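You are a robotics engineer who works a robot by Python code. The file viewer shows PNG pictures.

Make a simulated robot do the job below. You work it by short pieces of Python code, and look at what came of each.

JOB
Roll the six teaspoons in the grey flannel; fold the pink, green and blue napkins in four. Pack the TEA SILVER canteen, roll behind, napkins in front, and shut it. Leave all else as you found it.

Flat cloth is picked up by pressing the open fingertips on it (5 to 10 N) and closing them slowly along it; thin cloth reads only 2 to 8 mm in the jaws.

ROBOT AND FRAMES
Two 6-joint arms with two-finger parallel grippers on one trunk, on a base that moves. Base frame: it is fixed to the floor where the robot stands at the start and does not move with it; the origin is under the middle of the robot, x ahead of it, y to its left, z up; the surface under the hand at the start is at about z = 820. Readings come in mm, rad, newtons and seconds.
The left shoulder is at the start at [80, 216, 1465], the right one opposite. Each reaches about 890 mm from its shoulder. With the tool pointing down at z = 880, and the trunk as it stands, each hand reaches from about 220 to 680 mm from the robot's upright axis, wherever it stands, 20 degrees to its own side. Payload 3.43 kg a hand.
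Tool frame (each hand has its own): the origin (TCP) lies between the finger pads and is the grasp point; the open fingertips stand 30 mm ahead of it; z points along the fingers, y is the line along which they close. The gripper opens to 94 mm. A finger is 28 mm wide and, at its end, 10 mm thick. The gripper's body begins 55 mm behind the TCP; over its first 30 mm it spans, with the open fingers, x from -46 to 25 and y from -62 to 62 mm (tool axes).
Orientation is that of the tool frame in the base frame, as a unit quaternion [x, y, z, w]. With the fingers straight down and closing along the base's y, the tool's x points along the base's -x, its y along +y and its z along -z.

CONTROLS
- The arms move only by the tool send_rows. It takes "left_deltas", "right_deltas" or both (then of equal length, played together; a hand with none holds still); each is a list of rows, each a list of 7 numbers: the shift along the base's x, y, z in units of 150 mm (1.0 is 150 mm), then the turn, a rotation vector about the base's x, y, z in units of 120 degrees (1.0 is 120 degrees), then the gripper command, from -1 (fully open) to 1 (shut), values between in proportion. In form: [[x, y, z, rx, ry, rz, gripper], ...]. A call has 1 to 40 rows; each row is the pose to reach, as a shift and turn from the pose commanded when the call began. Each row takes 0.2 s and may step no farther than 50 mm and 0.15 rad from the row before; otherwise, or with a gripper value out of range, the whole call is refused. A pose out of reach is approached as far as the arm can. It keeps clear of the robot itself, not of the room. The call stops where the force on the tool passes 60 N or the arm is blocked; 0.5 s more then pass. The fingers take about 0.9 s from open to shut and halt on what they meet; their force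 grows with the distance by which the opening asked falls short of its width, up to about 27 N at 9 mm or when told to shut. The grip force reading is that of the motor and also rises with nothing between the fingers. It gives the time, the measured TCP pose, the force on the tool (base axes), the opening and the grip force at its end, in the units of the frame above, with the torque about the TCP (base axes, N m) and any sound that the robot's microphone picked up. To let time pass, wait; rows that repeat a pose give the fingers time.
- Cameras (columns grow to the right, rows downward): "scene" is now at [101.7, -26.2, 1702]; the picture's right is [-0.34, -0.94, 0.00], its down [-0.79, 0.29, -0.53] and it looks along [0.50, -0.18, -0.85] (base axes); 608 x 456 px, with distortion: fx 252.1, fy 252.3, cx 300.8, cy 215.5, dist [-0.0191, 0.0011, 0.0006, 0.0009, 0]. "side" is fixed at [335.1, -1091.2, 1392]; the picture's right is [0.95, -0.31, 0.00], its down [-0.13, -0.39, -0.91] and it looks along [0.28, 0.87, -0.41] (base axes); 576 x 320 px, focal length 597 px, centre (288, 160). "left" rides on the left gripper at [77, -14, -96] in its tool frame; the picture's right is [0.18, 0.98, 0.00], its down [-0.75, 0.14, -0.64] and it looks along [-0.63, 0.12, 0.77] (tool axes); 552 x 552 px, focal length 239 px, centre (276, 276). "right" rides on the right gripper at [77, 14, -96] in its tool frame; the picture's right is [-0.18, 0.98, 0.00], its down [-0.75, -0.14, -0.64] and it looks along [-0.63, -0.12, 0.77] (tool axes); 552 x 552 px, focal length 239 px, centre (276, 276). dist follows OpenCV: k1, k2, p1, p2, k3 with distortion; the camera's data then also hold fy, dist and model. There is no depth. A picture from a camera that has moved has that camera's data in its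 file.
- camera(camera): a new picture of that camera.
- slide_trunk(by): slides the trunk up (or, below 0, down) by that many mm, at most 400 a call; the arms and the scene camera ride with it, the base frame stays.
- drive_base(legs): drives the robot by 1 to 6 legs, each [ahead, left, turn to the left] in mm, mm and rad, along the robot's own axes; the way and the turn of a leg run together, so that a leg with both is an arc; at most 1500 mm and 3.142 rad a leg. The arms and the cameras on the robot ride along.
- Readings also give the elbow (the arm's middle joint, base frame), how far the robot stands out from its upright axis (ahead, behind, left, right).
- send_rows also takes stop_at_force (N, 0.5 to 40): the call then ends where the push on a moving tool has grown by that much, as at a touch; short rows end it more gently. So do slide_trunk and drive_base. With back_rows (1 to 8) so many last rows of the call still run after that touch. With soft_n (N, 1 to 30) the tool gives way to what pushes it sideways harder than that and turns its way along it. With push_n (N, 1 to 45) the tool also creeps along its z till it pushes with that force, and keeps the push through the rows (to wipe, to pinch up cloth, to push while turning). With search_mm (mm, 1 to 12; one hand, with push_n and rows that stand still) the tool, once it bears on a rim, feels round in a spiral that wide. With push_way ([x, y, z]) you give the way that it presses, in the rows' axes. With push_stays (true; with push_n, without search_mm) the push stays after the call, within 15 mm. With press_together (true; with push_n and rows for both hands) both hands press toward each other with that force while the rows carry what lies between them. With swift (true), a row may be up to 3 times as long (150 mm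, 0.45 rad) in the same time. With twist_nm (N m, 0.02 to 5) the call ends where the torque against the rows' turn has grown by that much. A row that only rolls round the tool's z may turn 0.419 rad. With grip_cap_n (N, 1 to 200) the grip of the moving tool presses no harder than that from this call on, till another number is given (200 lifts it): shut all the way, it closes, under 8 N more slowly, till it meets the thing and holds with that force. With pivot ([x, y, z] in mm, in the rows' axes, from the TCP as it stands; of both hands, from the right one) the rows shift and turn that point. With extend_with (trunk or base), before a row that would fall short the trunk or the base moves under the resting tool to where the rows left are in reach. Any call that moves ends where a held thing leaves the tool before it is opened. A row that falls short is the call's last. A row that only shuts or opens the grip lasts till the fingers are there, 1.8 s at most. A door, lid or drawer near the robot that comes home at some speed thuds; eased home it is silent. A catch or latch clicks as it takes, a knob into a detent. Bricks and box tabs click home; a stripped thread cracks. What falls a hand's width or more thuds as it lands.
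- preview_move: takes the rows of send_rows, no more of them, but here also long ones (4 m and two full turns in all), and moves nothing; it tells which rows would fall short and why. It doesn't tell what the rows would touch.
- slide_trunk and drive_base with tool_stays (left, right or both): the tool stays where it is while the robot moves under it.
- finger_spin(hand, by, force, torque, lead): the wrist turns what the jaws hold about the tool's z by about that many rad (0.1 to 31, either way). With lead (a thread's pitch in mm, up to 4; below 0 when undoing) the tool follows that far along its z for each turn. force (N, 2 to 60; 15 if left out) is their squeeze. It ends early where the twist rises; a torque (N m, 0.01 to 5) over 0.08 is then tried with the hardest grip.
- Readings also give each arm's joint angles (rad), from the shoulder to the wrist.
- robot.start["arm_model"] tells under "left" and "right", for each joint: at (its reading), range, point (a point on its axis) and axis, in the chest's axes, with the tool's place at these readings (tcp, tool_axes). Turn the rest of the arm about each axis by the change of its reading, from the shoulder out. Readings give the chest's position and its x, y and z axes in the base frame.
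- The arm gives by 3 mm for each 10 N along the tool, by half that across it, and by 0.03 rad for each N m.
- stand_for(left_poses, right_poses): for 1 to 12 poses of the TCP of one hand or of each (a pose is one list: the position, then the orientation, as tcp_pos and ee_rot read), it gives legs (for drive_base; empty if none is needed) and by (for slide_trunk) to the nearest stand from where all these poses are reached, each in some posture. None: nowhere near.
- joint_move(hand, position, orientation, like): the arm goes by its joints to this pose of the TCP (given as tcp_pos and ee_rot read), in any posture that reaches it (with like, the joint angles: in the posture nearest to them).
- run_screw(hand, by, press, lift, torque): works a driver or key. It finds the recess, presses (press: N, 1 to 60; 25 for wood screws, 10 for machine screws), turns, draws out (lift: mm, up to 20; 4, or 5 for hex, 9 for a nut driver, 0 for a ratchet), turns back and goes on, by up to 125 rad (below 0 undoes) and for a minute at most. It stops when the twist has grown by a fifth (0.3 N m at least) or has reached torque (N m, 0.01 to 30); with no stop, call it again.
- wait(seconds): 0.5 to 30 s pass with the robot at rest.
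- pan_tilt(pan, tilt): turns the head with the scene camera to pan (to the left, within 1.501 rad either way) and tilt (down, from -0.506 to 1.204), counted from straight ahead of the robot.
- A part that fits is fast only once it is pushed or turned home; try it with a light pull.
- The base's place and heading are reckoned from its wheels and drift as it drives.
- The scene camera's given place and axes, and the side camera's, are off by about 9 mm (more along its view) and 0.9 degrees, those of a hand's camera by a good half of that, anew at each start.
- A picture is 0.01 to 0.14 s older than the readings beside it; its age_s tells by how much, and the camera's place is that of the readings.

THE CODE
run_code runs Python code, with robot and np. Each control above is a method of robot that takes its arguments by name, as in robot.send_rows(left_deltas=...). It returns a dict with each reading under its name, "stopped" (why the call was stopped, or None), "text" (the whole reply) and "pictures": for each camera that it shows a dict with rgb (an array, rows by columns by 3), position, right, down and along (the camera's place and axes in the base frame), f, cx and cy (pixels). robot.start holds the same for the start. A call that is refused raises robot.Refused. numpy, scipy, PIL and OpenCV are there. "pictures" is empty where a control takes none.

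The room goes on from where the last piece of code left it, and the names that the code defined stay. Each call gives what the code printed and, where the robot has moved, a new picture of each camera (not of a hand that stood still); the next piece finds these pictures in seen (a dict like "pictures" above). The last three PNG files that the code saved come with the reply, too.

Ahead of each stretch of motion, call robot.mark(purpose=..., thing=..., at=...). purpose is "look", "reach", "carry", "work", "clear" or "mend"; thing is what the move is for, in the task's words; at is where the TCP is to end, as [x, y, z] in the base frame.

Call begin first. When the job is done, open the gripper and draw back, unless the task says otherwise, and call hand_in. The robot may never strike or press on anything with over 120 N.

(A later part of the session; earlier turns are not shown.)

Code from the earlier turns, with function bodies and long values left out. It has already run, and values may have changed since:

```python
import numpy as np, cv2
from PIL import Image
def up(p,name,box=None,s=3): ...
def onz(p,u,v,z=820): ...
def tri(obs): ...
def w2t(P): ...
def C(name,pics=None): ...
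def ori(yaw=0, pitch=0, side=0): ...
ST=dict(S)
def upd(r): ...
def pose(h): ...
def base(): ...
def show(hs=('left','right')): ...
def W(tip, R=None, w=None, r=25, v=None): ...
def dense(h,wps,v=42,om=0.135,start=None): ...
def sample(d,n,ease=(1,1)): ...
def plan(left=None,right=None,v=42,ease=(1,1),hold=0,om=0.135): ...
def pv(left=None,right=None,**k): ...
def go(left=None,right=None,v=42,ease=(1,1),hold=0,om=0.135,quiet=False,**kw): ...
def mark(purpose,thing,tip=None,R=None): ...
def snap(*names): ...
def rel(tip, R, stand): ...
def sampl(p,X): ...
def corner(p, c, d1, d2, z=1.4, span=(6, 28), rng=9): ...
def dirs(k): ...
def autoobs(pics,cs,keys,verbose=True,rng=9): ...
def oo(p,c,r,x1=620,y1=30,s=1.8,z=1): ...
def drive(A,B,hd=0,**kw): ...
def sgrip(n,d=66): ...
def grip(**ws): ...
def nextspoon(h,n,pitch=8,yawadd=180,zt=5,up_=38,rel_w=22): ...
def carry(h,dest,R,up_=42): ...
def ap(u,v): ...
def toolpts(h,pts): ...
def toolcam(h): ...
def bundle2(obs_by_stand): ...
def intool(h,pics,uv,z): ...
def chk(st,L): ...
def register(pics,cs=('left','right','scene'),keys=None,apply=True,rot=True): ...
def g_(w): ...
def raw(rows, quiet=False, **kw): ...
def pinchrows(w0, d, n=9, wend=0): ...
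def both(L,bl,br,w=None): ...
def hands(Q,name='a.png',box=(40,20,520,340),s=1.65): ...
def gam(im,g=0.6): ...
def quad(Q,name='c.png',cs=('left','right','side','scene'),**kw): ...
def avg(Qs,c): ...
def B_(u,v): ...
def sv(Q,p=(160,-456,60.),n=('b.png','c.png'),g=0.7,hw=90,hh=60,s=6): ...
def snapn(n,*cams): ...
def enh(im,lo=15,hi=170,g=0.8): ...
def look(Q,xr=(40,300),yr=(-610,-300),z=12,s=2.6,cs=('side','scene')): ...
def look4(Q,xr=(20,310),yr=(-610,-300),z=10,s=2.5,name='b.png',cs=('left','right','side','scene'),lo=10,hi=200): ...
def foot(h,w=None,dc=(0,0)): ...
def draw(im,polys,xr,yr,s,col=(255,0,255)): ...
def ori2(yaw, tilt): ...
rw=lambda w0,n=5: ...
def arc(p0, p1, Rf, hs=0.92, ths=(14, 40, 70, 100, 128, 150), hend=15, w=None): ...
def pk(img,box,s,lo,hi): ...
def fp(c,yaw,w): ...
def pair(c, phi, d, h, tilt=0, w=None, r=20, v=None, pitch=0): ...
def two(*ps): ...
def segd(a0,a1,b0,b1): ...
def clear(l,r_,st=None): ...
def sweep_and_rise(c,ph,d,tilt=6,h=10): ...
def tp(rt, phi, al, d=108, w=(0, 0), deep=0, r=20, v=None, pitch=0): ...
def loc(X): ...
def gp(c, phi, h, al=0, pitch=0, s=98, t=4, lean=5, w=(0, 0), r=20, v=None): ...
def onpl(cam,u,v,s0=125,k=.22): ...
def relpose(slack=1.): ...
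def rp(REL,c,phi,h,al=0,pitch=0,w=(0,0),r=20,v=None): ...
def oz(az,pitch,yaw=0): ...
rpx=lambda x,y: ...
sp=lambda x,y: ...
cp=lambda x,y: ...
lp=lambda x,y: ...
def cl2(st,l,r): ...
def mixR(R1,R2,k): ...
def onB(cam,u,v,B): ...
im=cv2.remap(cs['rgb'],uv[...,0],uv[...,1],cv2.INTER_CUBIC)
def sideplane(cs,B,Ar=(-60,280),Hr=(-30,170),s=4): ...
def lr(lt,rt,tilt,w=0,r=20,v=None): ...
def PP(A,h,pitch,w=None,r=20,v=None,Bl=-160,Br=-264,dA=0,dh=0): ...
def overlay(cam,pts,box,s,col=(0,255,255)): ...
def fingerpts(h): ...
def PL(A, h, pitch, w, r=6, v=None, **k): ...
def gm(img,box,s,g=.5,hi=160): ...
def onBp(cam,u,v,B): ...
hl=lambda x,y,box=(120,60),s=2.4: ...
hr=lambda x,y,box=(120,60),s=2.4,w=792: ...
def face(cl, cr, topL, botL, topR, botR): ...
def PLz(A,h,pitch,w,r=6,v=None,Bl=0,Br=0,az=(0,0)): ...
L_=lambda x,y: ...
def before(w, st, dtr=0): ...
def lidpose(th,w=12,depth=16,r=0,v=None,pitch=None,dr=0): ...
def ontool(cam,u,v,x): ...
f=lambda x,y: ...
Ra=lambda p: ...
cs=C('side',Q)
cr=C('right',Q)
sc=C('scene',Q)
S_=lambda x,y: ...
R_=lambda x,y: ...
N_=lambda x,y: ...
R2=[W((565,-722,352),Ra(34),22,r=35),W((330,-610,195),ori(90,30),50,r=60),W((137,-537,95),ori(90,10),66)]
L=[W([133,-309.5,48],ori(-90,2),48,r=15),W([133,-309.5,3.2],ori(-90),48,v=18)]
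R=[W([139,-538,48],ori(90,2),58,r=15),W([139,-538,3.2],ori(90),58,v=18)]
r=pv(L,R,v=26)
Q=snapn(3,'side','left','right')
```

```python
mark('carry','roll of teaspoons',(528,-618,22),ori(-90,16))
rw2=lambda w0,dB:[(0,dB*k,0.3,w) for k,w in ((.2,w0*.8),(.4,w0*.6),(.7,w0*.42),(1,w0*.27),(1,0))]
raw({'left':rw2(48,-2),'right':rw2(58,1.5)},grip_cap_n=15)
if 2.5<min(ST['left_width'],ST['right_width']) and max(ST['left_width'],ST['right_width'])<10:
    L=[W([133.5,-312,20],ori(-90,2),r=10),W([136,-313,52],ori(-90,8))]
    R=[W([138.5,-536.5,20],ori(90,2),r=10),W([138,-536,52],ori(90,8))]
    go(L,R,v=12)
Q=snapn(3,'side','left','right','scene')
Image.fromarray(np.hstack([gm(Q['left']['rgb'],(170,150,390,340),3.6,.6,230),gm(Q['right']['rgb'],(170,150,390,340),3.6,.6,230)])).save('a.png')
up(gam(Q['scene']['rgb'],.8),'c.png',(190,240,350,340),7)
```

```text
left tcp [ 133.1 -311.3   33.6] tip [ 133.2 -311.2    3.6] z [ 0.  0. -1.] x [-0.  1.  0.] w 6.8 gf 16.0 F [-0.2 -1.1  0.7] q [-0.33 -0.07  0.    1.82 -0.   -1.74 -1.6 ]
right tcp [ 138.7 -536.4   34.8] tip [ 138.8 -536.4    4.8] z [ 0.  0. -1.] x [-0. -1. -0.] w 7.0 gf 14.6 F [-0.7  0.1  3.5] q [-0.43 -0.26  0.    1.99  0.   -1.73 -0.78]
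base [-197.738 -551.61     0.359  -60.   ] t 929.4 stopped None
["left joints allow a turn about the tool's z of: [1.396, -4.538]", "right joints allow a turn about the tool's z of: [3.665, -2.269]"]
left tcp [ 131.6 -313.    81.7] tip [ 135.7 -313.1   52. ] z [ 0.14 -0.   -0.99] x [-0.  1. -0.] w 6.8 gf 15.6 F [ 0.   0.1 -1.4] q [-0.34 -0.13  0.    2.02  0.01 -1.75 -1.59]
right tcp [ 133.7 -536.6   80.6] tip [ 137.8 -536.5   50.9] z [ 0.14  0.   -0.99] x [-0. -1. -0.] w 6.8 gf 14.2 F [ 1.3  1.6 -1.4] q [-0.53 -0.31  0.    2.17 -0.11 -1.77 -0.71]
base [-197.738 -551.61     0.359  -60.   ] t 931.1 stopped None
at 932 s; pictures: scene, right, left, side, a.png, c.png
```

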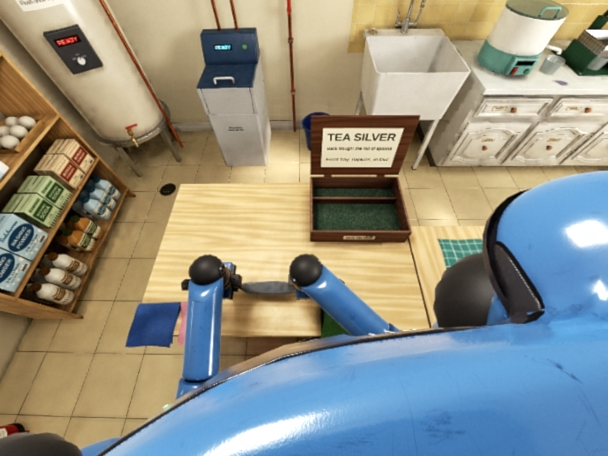

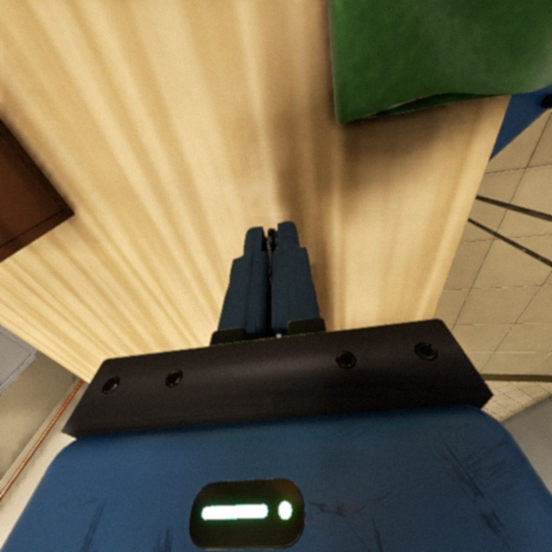

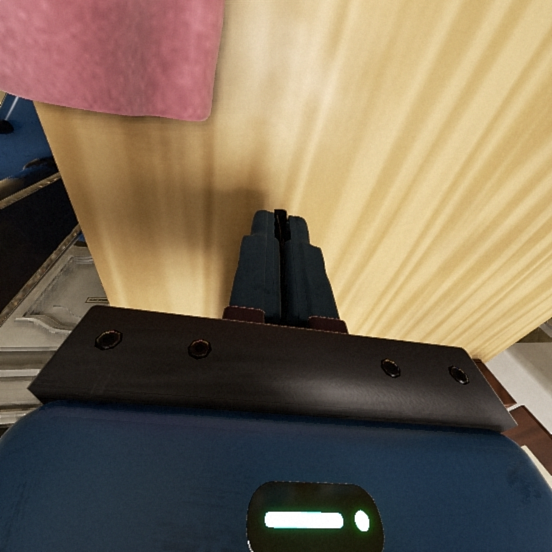

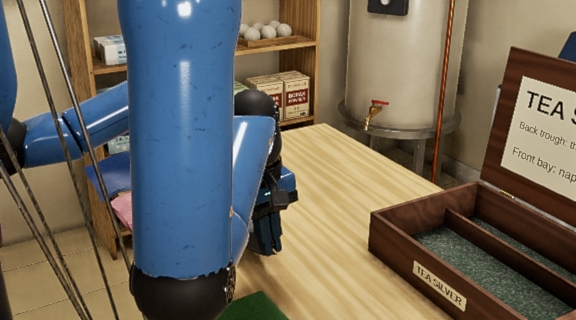

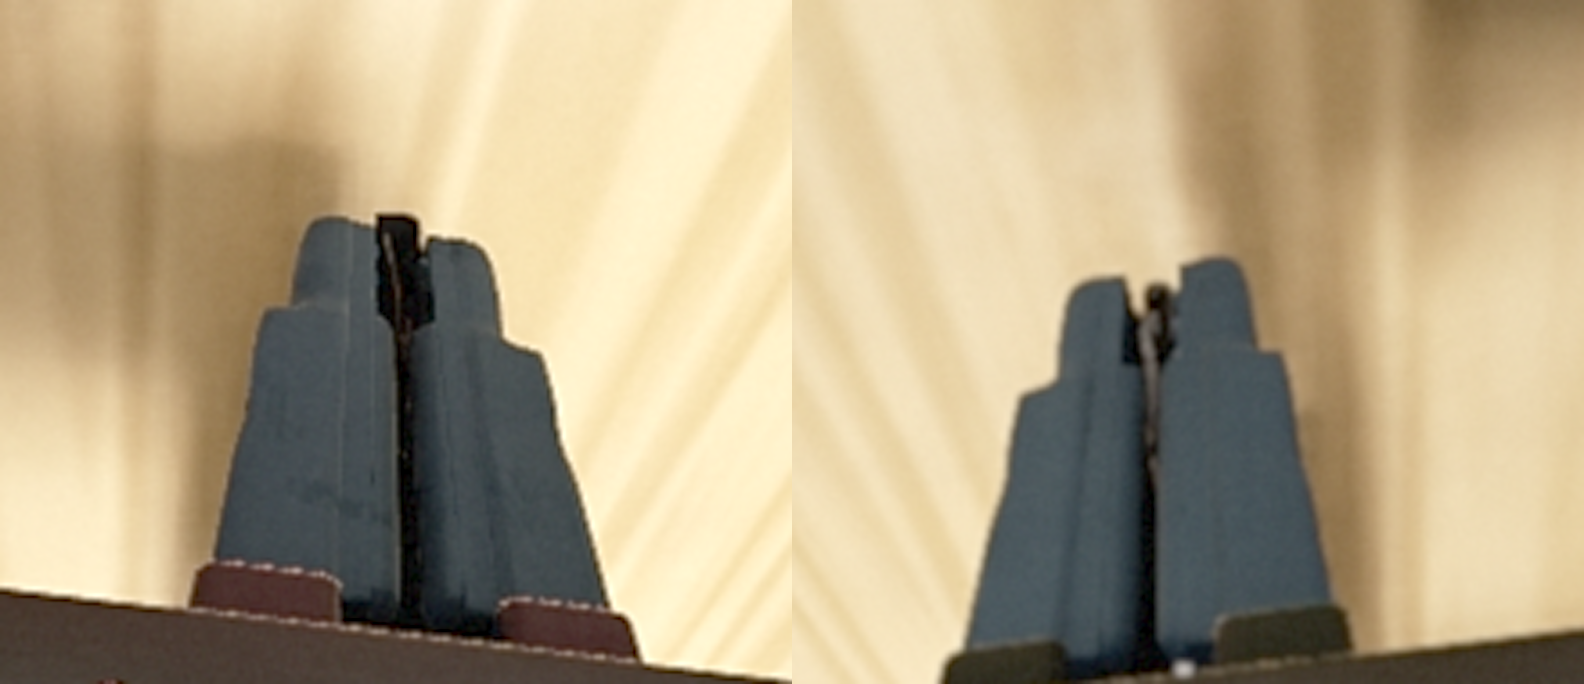

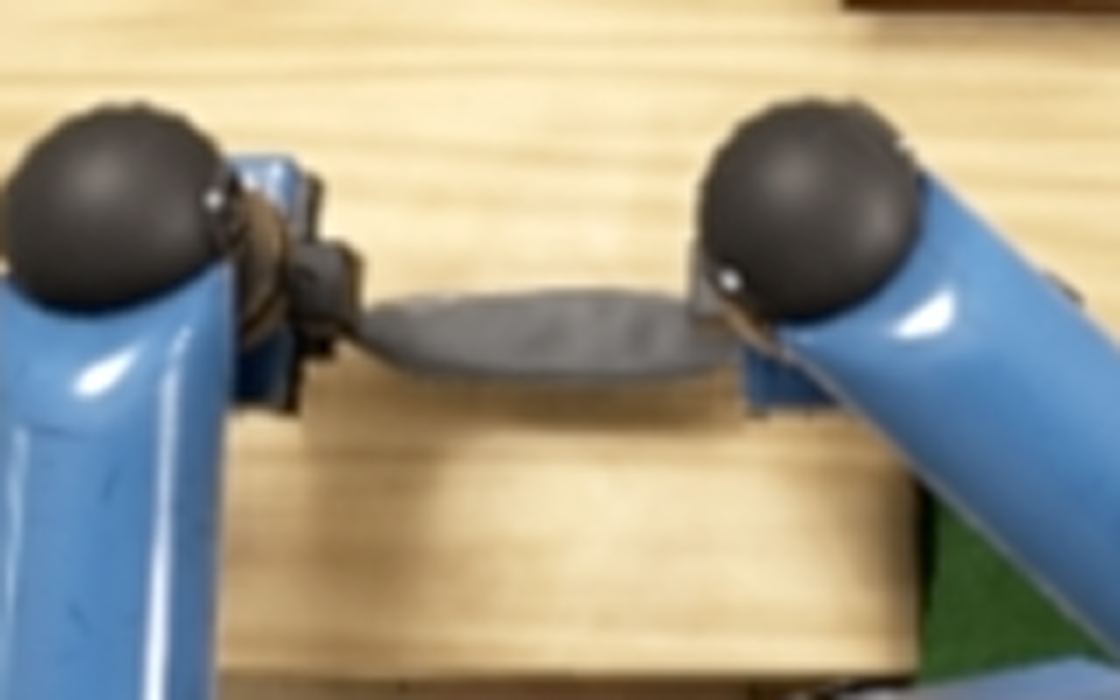

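```python
RELr=relpose(0)
st2=np.array([-185,-585,np.radians(-5),-150.])
for h,tr in[(205,-60),(115,-150),(16,-150)]:
    s=st2.copy();s[3]=tr;print(h,cl2(s,*rp(RELr,(528,-732),0.9,h,0,14)))
L,R=two(rp(RELr,(160,-426),0,128,0,20))
r=pv(L,R,v=22)
if 'every row' in r['text']:
    go(L,R,v=22)
    drive(st2[0],st2[1],st2[2])
Q=snapn(3,'side','left','right','scene')
up(gam(Q['side']['rgb'],.8),'b.png',(150,60,576,320),3)
```

```text
205 224 L0[ 1.04 -1.66 -1.2 ] R0[ 1.12 -1.68 -1.61]
115 224 L0[ 1.04 -1.66 -1.2 ] R0[ 1.12 -1.68 -1.61]
16 224 L0[ 0.77 -1.37 -1.17] R0[ 0.88 -1.4  -1.62]
5 rows: every row is in reach
["left joints allow a turn about the tool's z of: [1.396, -4.538]", "right joints allow a turn about the tool's z of: [3.665, -2.269]"]
left tcp [ 148.3 -314.8  156.1] tip [ 158.6 -314.8  127.9] z [ 0.34 -0.   -0.94] x [ 0.  1. -0.] w 6.8 gf 15.1 F [-0.3 -2.  -0.5] q [-0.34 -0.15  0.    2.25  0.01 -1.75 -1.59]
right tcp [ 151.  -537.6  155.3] tip [ 161.3 -537.5  127.1] z [ 0.34  0.   -0.94] x [ 0. -1. -0.] w 6.8 gf 14.5 F [ 0.6  0.1 -2.3] q [-0.61 -0.3   0.    2.37 -0.3  -1.86 -0.72]
base [-197.738 -551.61     0.359  -60.   ] t 934.2 stopped None
[]
left tcp [ 228.9 -519.8  156.3] tip [ 238.1 -524.4  128.1] z [ 0.31 -0.15 -0.94] x [ 0.44  0.9  -0.  ] w 6.8 gf 15.1 F [-0.2 -1.9 -0.3] q [-0.34 -0.15  0.    2.25  0.01 -1.75 -1.59]
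right tcp [ 134.3 -721.6  155.7] tip [ 143.5 -726.   127.5] z [ 0.31 -0.15 -0.94] x [-0.44 -0.9   0.  ] w 6.5 gf 14.0 F [ 0.9  0.9 -1.5] q [-0.61 -0.3   0.    2.37 -0.3  -1.86 -0.72]
base [-184.306 -582.657   -0.094  -60.   ] t 944.3 stopped None
at 946 s; pictures: scene, right, left, side, b.png
```

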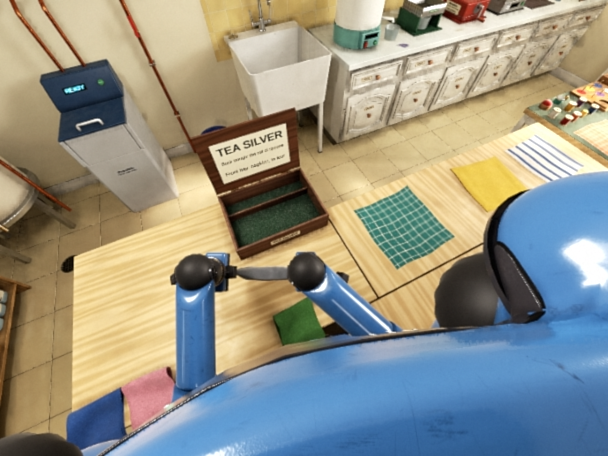

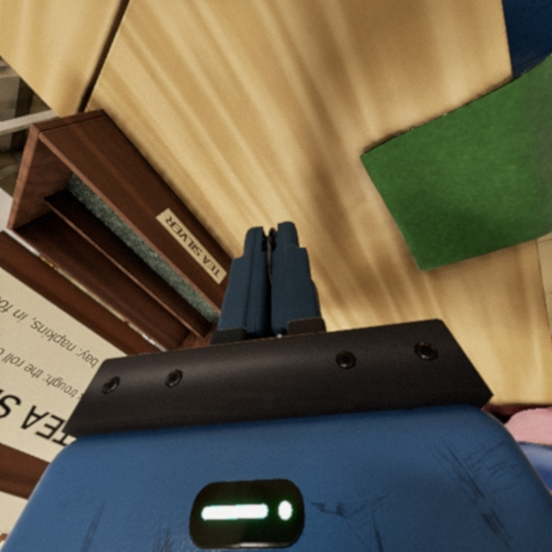

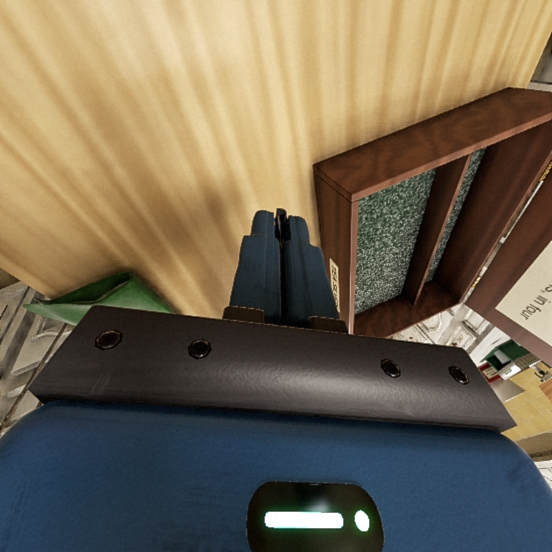

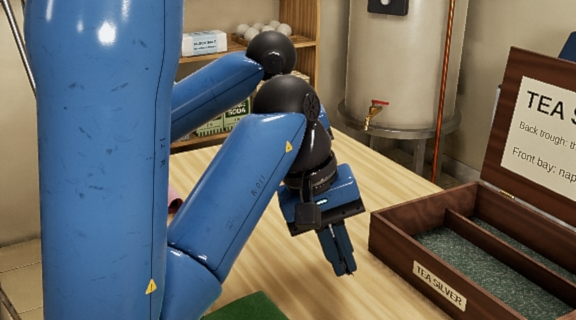

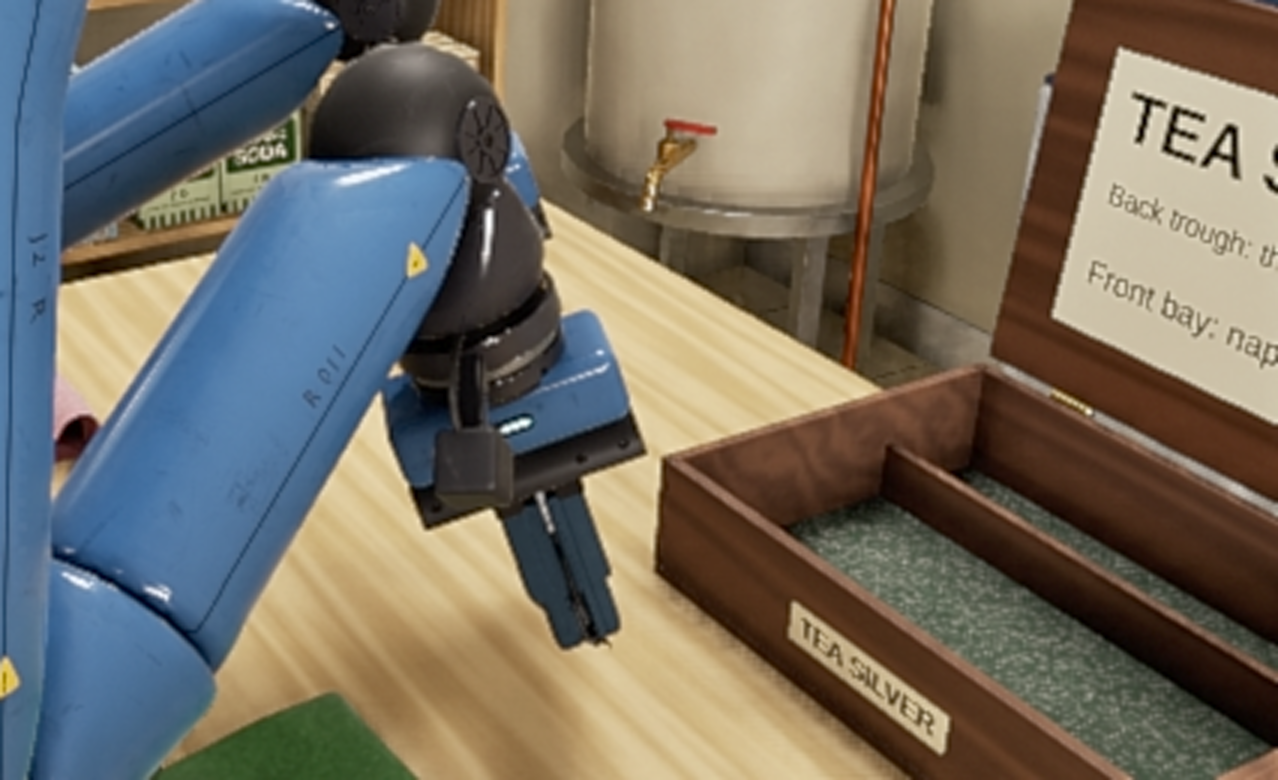

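```python
import inspect
Q=snapn(2,'scene','side','left','right')
up(Q['scene']['rgb'],'a.png',None,2)
up(Q['side']['rgb'],'b.png',None,2)
hands(Q,'c.png',box=(0,0,552,552),s=1.2)
show()
```

```text
left tcp [ 228.9 -519.8  156.3] tip [ 238.1 -524.4  128.1] z [ 0.31 -0.15 -0.94] x [ 0.44  0.9  -0.  ] w 6.8 gf 15.1 F [-0.2 -1.9 -0.3] q [-0.34 -0.15  0.    2.25  0.01 -1.75 -1.59]
right tcp [ 134.3 -721.6  155.7] tip [ 143.5 -726.   127.5] z [ 0.31 -0.15 -0.94] x [-0.44 -0.9   0.  ] w 6.5 gf 14.0 F [ 0.9  0.9 -1.5] q [-0.61 -0.3   0.    2.37 -0.3  -1.86 -0.72]
base [-184.306 -582.657   -0.094  -60.   ] t 944.3 stopped None
at 946 s; pictures: a.png, b.png, c.png
```

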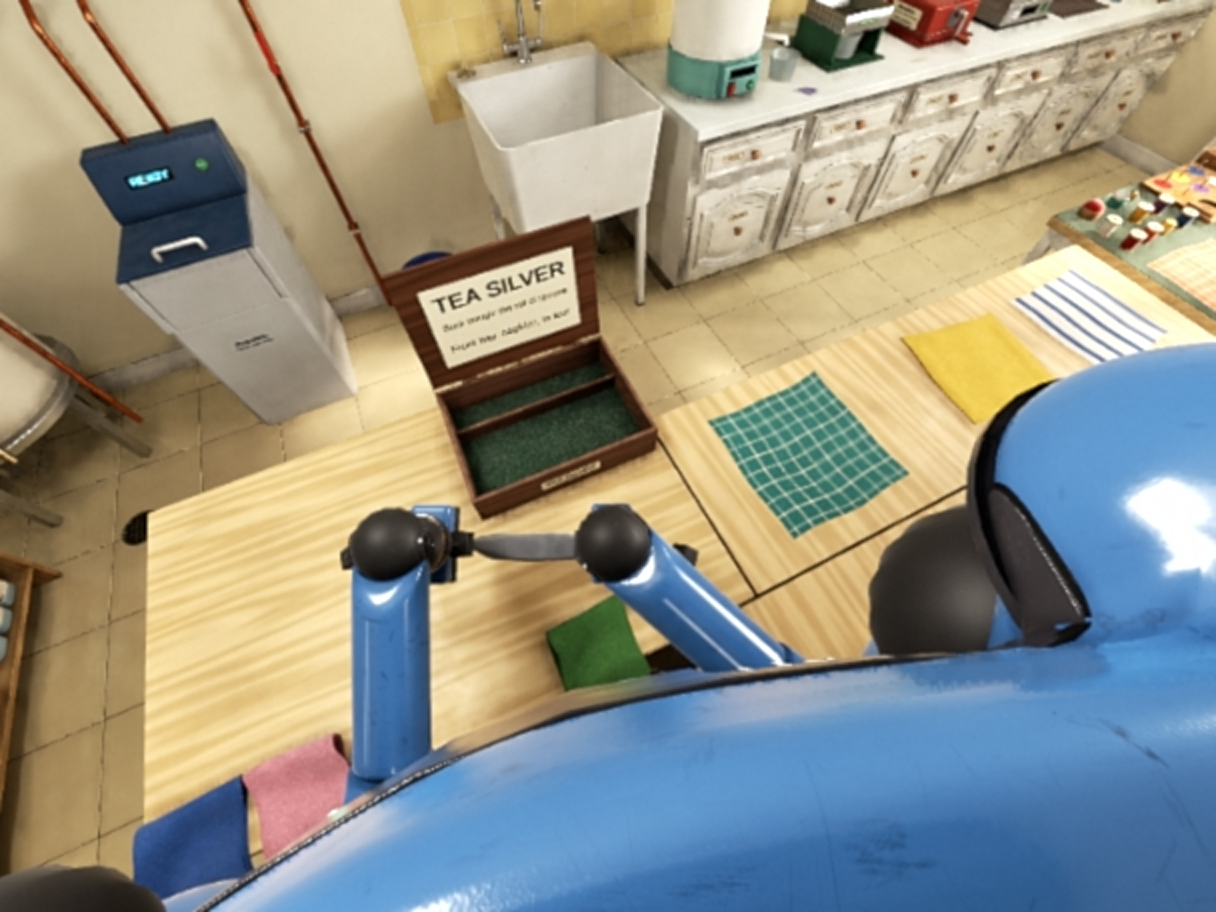

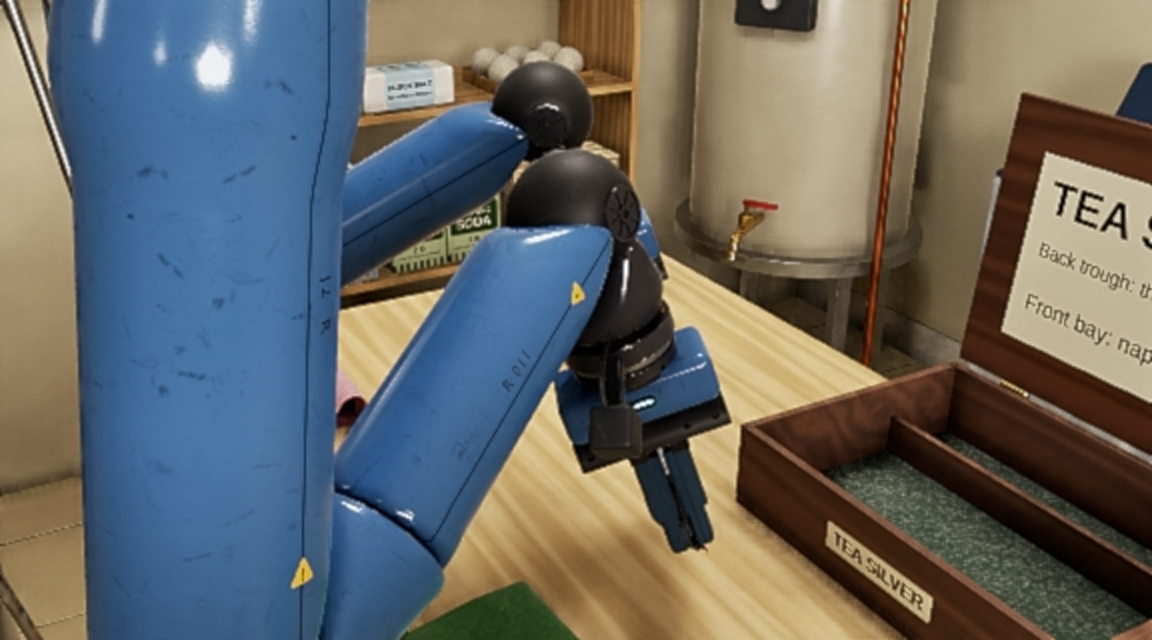

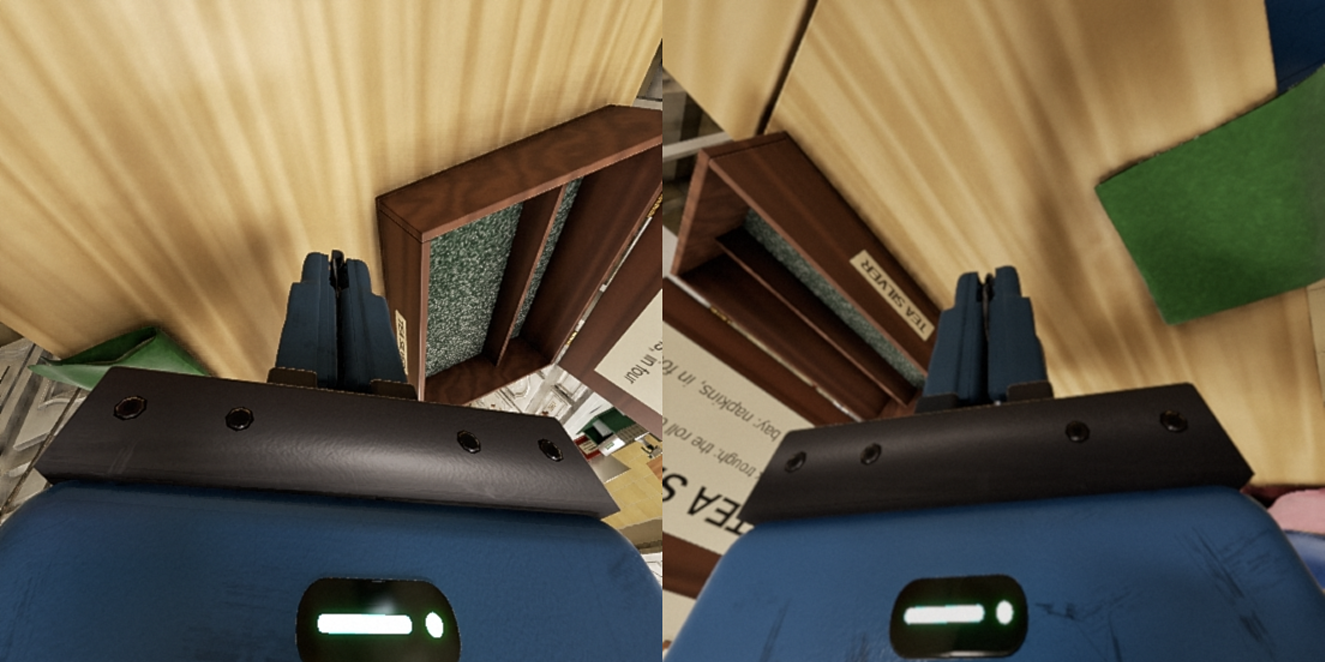

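```python
wp=two(rp(RELr,(300,-668),16,178,0,18,r=60),rp(RELr,(440,-718),4,205,0,15,r=50),rp(RELr,(528,-732),0.9,205,0,14))
r=pv(*wp,v=30)
for w in wp[0]+wp[1]: print(w['tip'].round(1))
```

```text
16 rows: every row is in reach
[ 329.7 -560.3  178.7]
[ 446.7 -606.5  205.8]
[ 528.7 -620.3  205.8]
[ 270.3 -775.7  177.3]
[ 433.3 -829.5  204.2]
[ 527.3 -843.7  204.2]
at 946 s; pictures: scene, side
```

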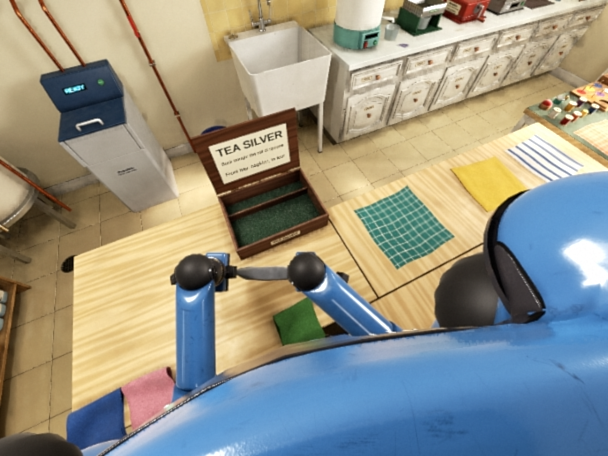

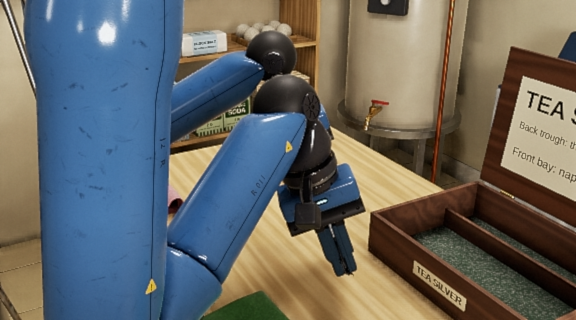

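```python
def span(wp,**k):
    rows,info=plan(*wp,**k)
    XL,RL,_=info['left'];XR,RR,_=info['right']
    out=[]
    for i in range(len(XL)):
        out.append(np.linalg.norm(np.array(XL[i])-np.array(XR[i])))
    print(np.round(out,1)); return info
inf=span(wp,v=30)
```

```text
[222.6 222.4 222.4 222.5 222.6 222.4 222.1 221.6 221.2 221.3 221.8 222.4 222.8 223.2 223.4 223.6]
at 946 s; pictures: none, as the robot has not moved
```

```python
mark('carry','roll of teaspoons in the grey flannel',(528,-732,16))
r=go(*wp,v=30)
r=upd(robot.slide_trunk(by=-90)); show()
Q=snapn(2,'scene','side','left','right')
up(Q['scene']['rgb'],'a.png',(150,90,400,300),4)
up(Q['side']['rgb'],'b.png',None,2)
hands(Q,'c.png',box=(0,0,552,400),s=1.3)
```

```text
["left joints allow a turn about the tool's z of: [1.745, -4.189]", "right joints allow a turn about the tool's z of: [4.538, -1.396]"]
left tcp [ 521.4 -621.6  234.9] tip [ 528.6 -621.8  205.8] z [ 0.24 -0.01 -0.97] x [ 0.02  1.   -0.  ] w 6.5 gf 15.9 F [-1.2 -1.8 -0.6] q [-0.32  0.84  0.    1.05 -0.09 -1.66 -1.19]
right tcp [ 520.4 -845.4  232.5] tip [ 527.7 -845.2  203.4] z [ 0.24  0.01 -0.97] x [-0.02 -1.   -0.01] w 6.5 gf 13.7 F [-0.2  1.6 -0.9] q [-0.02  0.79  0.    1.13  0.03 -1.68 -1.61]
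base [-184.251 -582.873   -0.094  -60.   ] t 950.0 stopped None
left tcp [ 521.8 -621.8  145.5] tip [ 529.  -622.   116.4] z [ 0.24 -0.01 -0.97] x [ 0.02  1.   -0.  ] w 6.5 gf 14.8 F [ 0.1 -1.6 -0.4] q [-0.32  0.84  0.    1.05 -0.09 -1.66 -1.19]
right tcp [ 520.3 -845.6  143.6] tip [ 527.6 -845.4  114.5] z [ 0.24  0.01 -0.97] x [-0.02 -1.   -0.01] w 6.5 gf 14.2 F [-0.4  1.3 -1. ] q [-0.02  0.79  0.    1.13  0.02 -1.68 -1.61]
base [-184.153 -582.895   -0.094 -149.6  ] t 951.9 stopped None
at 954 s; pictures: scene, right, left, side, a.png, b.png, c.png
```

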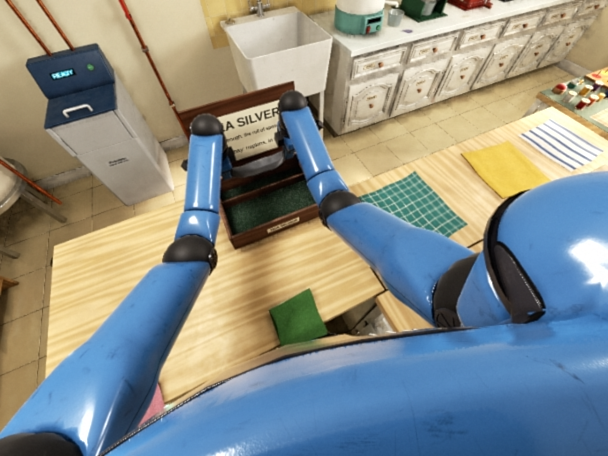

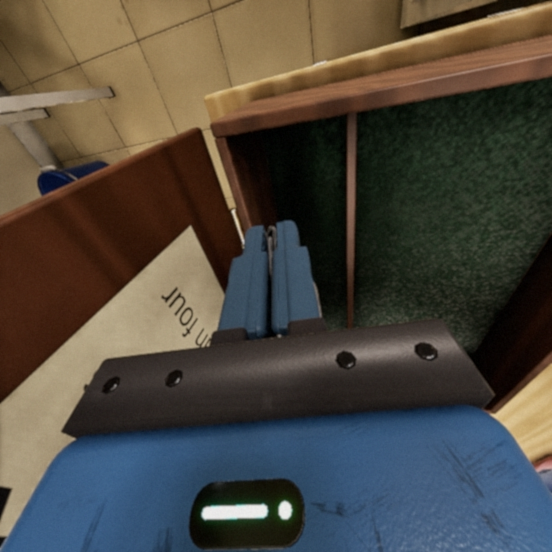

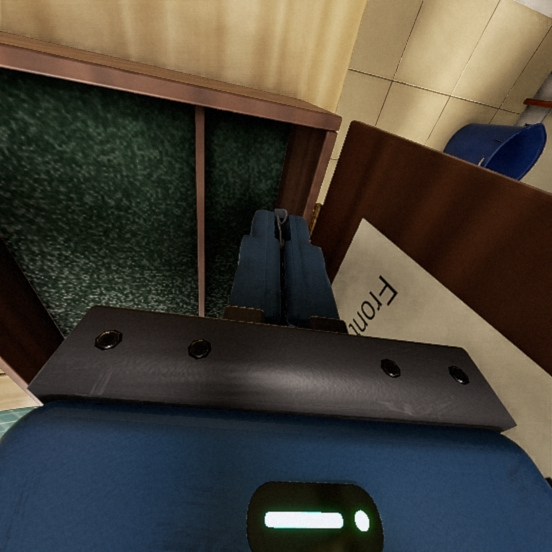

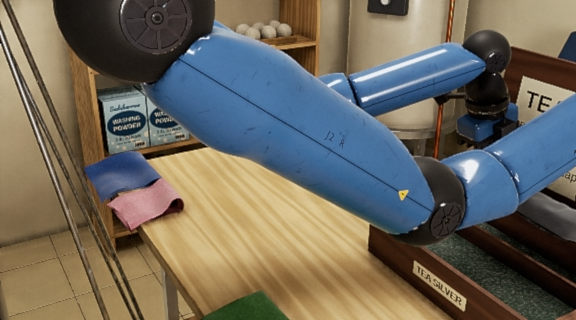

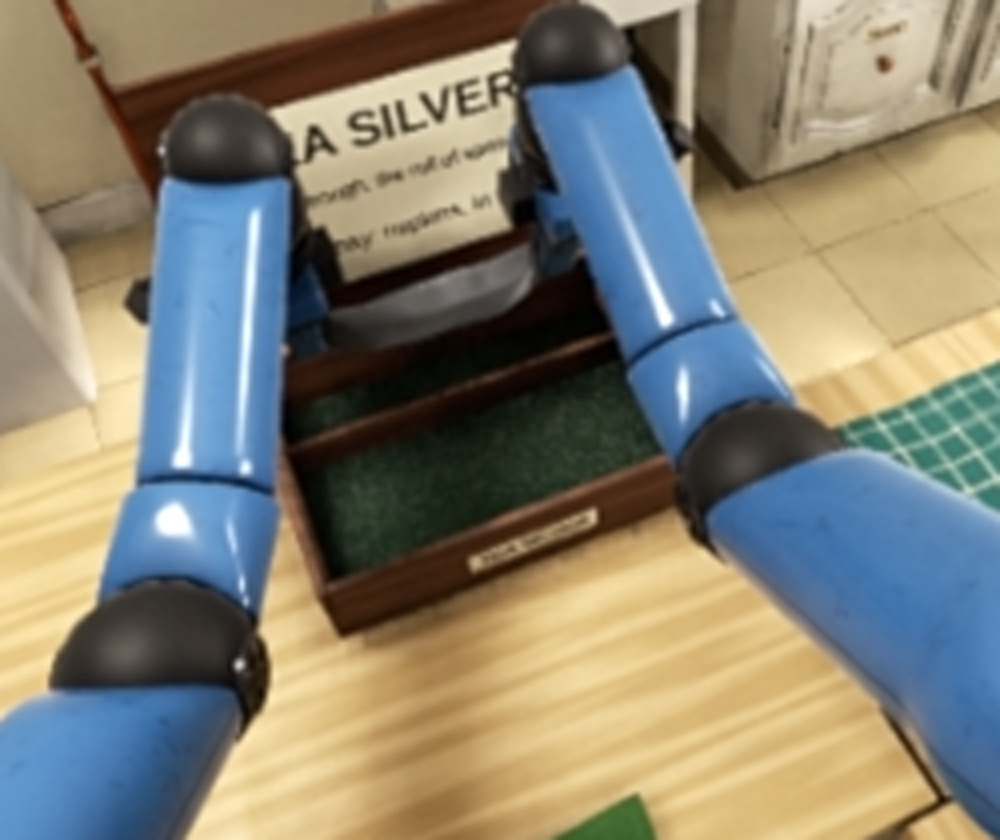

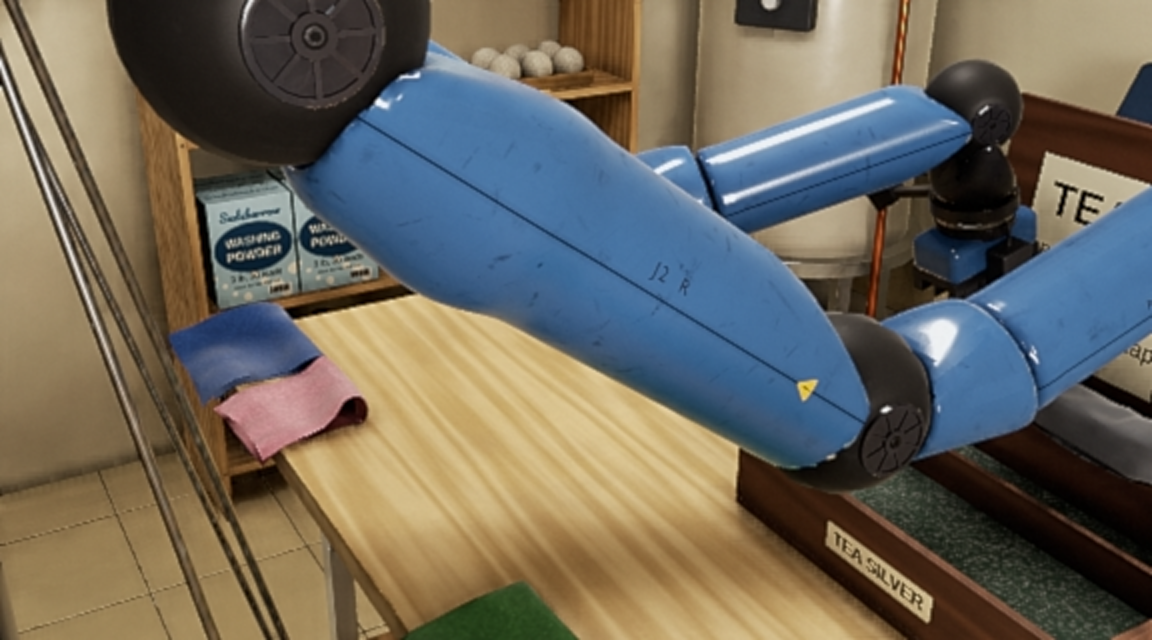

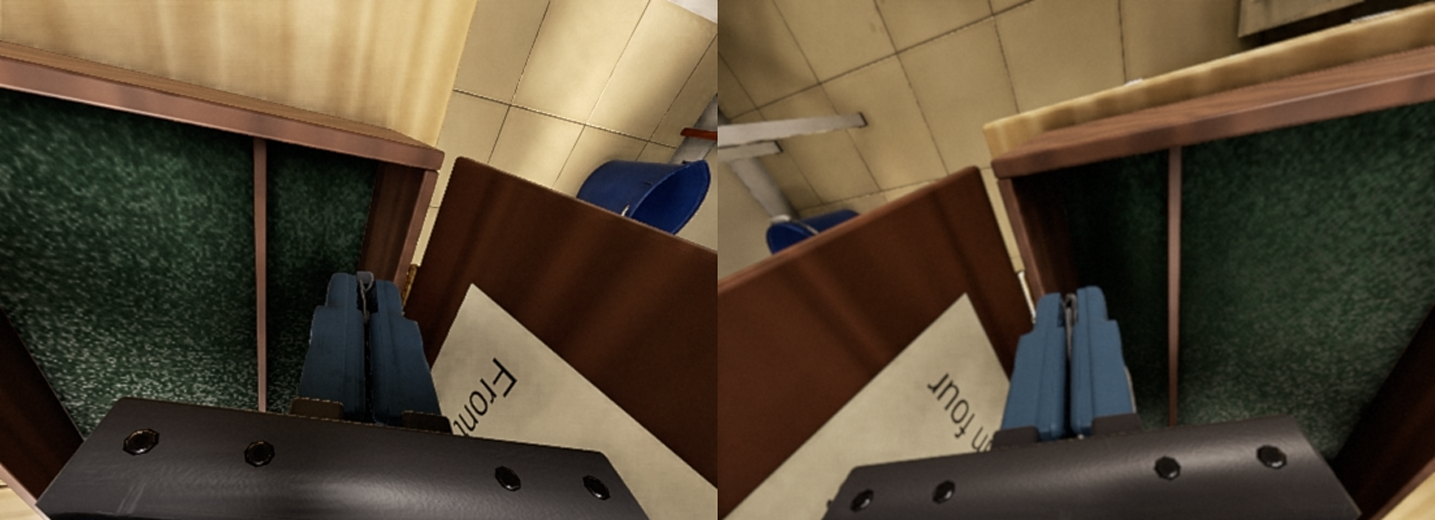

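```python
cl=C('left',Q);cr=C('right',Q)
print('L divider',onz(cl,(200,110),45).round(1),onz(cl,(202,300),45).round(1),'back wall inner top',onz(cl,(329,132),78).round(1),onz(cl,(310,215),78).round(1))
print('R divider',onz(cr,(352,116),45).round(1),onz(cr,(350,310),45).round(1),'back wall inner top',onz(cr,(225,137),78).round(1),onz(cr,(247,225),78).round(1))
print('L lid corner',[onBp(cl,(351,122),b).round(1) for b in(-561,)] if True else '')
print({k:v for k,v in ST.items() if 'elbow' in k}, [w2t(v).round(0) for k,v in ST.items() if 'elbow' in k])
wp=two(rp(RELr,(533,-732),0.9,70,0,14,r=15),rp(RELr,(532,-732),0.9,38,0,14,r=8,v=16),rp(RELr,(528,-732),0.9,19,0,14,v=10))
r=pv(*wp,v=22)
im=gm(Q['side']['rgb'],(496,160,576,260),8,g=.6,hi=200);Image.fromarray(im).save('a.png')
im=gm(Q['scene']['rgb'],(215,135,305,195),10,g=.6,hi=200);Image.fromarray(im).save('b.png')
```

```text
Traceback (most recent call last):
  File "code347", line 2, in <module>
    print('L divider',onz(cl,(200,110),45).round(1),onz(cl,(202,300),45).round(1),'back wall inner top',onz(cl,(329,132),78).round(1),onz(cl,(310,215),78).round(1))
                      ~~~^^^^^^^^^^^^^^^^^
  File "code2", line 20, in onz
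    d=ray(p,u,v); return p['position']+d*(z-p['position'][2])/d[2]
  File "code2", line 13, in ray
    x=(u-p['cx'])/p['f']; y=(v-p['cy'])/p.get('fy',p['f'])
       ~^~~~~~~~
TypeError: unsupported operand type(s) for -: 'tuple' and 'float'
at 954 s; pictures: none, as the robot has not moved
```

```python
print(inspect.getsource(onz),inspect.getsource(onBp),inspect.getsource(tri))
print('L divider',onz(cl,200,110,45).round(1),onz(cl,202,300,45).round(1),'back wall inner top',onz(cl,329,132,78).round(1),onz(cl,310,215,78).round(1))
print('R divider',onz(cr,352,116,45).round(1),onz(cr,350,310,45).round(1),'back wall inner top',onz(cr,225,137,78).round(1),onz(cr,247,225,78).round(1))
print([(k,w2t(v).round(0)) for k,v in ST.items() if 'elbow' in k])
wp=two(rp(RELr,(533,-732),0.9,70,0,14,r=15),rp(RELr,(532,-732),0.9,38,0,14,r=8,v=16),rp(RELr,(528,-732),0.9,19,0,14,v=10))
r=pv(*wp,v=22)
im=gm(Q['side']['rgb'],(496,160,576,260),8,g=.6,hi=200);Image.fromarray(im).save('a.png')
im=gm(Q['scene']['rgb'],(215,135,305,195),10,g=.6,hi=200);Image.fromarray(im).save('b.png')
```

```text
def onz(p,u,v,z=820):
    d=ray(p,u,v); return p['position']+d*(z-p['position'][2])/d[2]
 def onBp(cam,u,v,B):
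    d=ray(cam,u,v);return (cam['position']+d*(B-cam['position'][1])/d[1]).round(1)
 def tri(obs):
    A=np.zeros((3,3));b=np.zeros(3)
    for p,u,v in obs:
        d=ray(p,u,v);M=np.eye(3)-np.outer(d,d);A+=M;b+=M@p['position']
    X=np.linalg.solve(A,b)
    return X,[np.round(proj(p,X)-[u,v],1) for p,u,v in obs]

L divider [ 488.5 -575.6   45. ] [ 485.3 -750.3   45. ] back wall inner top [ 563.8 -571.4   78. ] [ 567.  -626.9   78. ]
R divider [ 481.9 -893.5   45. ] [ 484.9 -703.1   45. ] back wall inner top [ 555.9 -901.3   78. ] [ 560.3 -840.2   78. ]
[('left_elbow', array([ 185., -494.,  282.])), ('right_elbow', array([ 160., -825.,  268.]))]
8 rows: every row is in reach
at 958 s; pictures: scene, side, a.png, b.png
```

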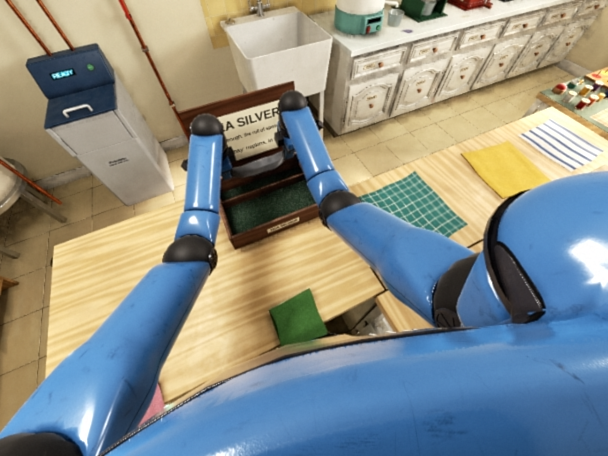

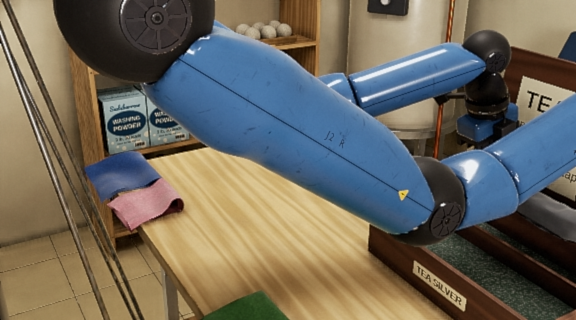

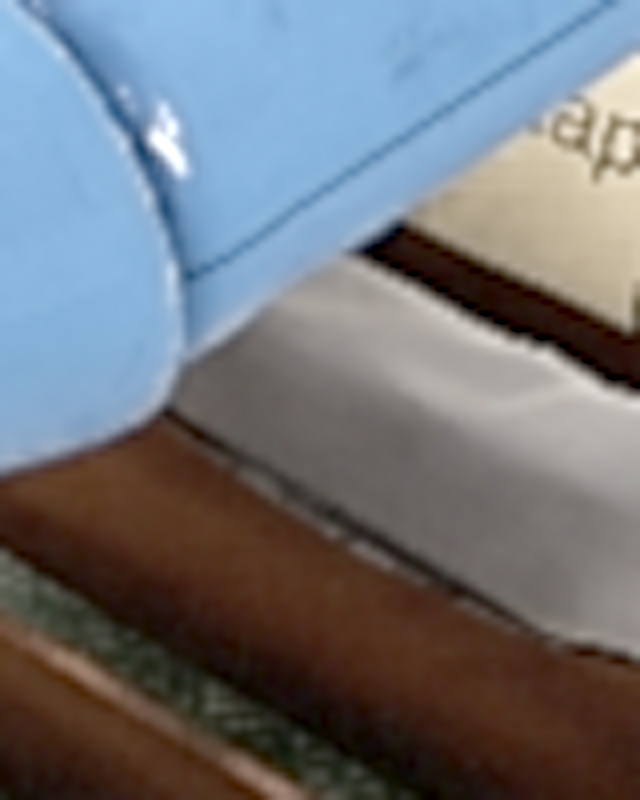

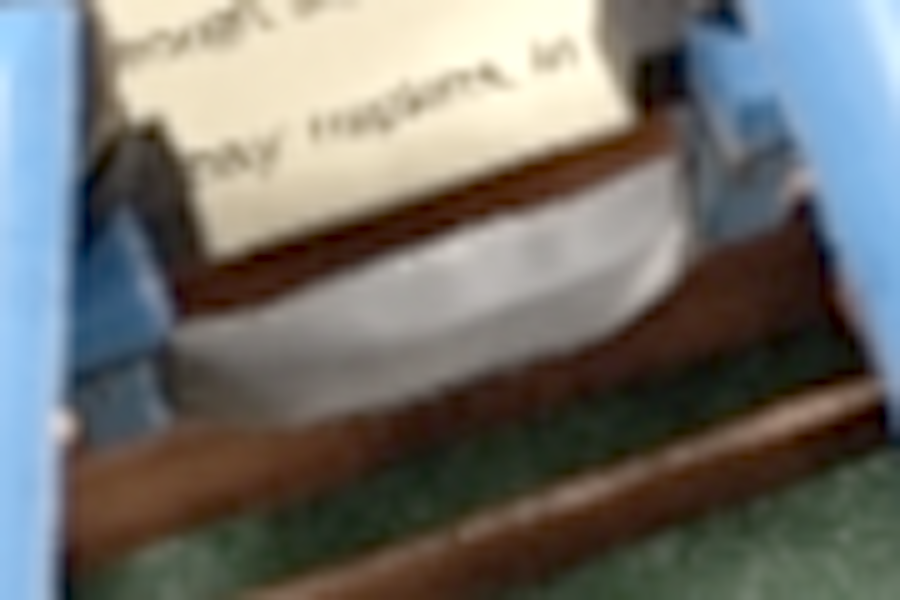

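```python
wp=two(rp(RELr,(531,-731),0.9,70,0,15,r=15),rp(RELr,(530.5,-731),0.9,38,0,15,r=8,v=16),rp(RELr,(527,-731),0.9,19,0,15,v=10))
r=go(*wp,v=22)
Q=snapn(2,'scene','side','left','right')
im=gm(Q['scene']['rgb'],(195,135,335,235),7,g=.6,hi=200);Image.fromarray(im).save('a.png')
im=gm(Q['side']['rgb'],(436,140,576,300),5,g=.6,hi=200);Image.fromarray(im).save('b.png')
Image.fromarray(np.hstack([gm(Q[h]['rgb'],(130,80,430,340),2.4,g=.6,hi=180) for h in('left','right')])).save('c.png')
```

```text
["left joints allow a turn about the tool's z of: [1.745, -4.014]", "right joints allow a turn about the tool's z of: [4.538, -1.396]"]
left tcp [ 519.6 -619.6   48.5] tip [ 527.4 -619.7   19.5] z [ 0.26 -0.   -0.97] x [ 0.01  1.   -0.  ] w 6.5 gf 15.0 F [ 0.2 -1.4  1. ] q [-0.32  0.78  0.    0.84 -0.1  -1.39 -1.16]
right tcp [ 518.3 -842.6   46.5] tip [ 526.  -842.5   17.5] z [ 0.26  0.   -0.97] x [-0.01 -1.   -0.01] w 6.5 gf 14.2 F [-0.3  0.1  0.9] q [-0.03  0.74  0.    0.93  0.02 -1.41 -1.62]
base [-184.251 -582.873   -0.094 -149.6  ] t 963.5 stopped None
at 964 s; pictures: scene, right, left, side, a.png, b.png, c.png
```

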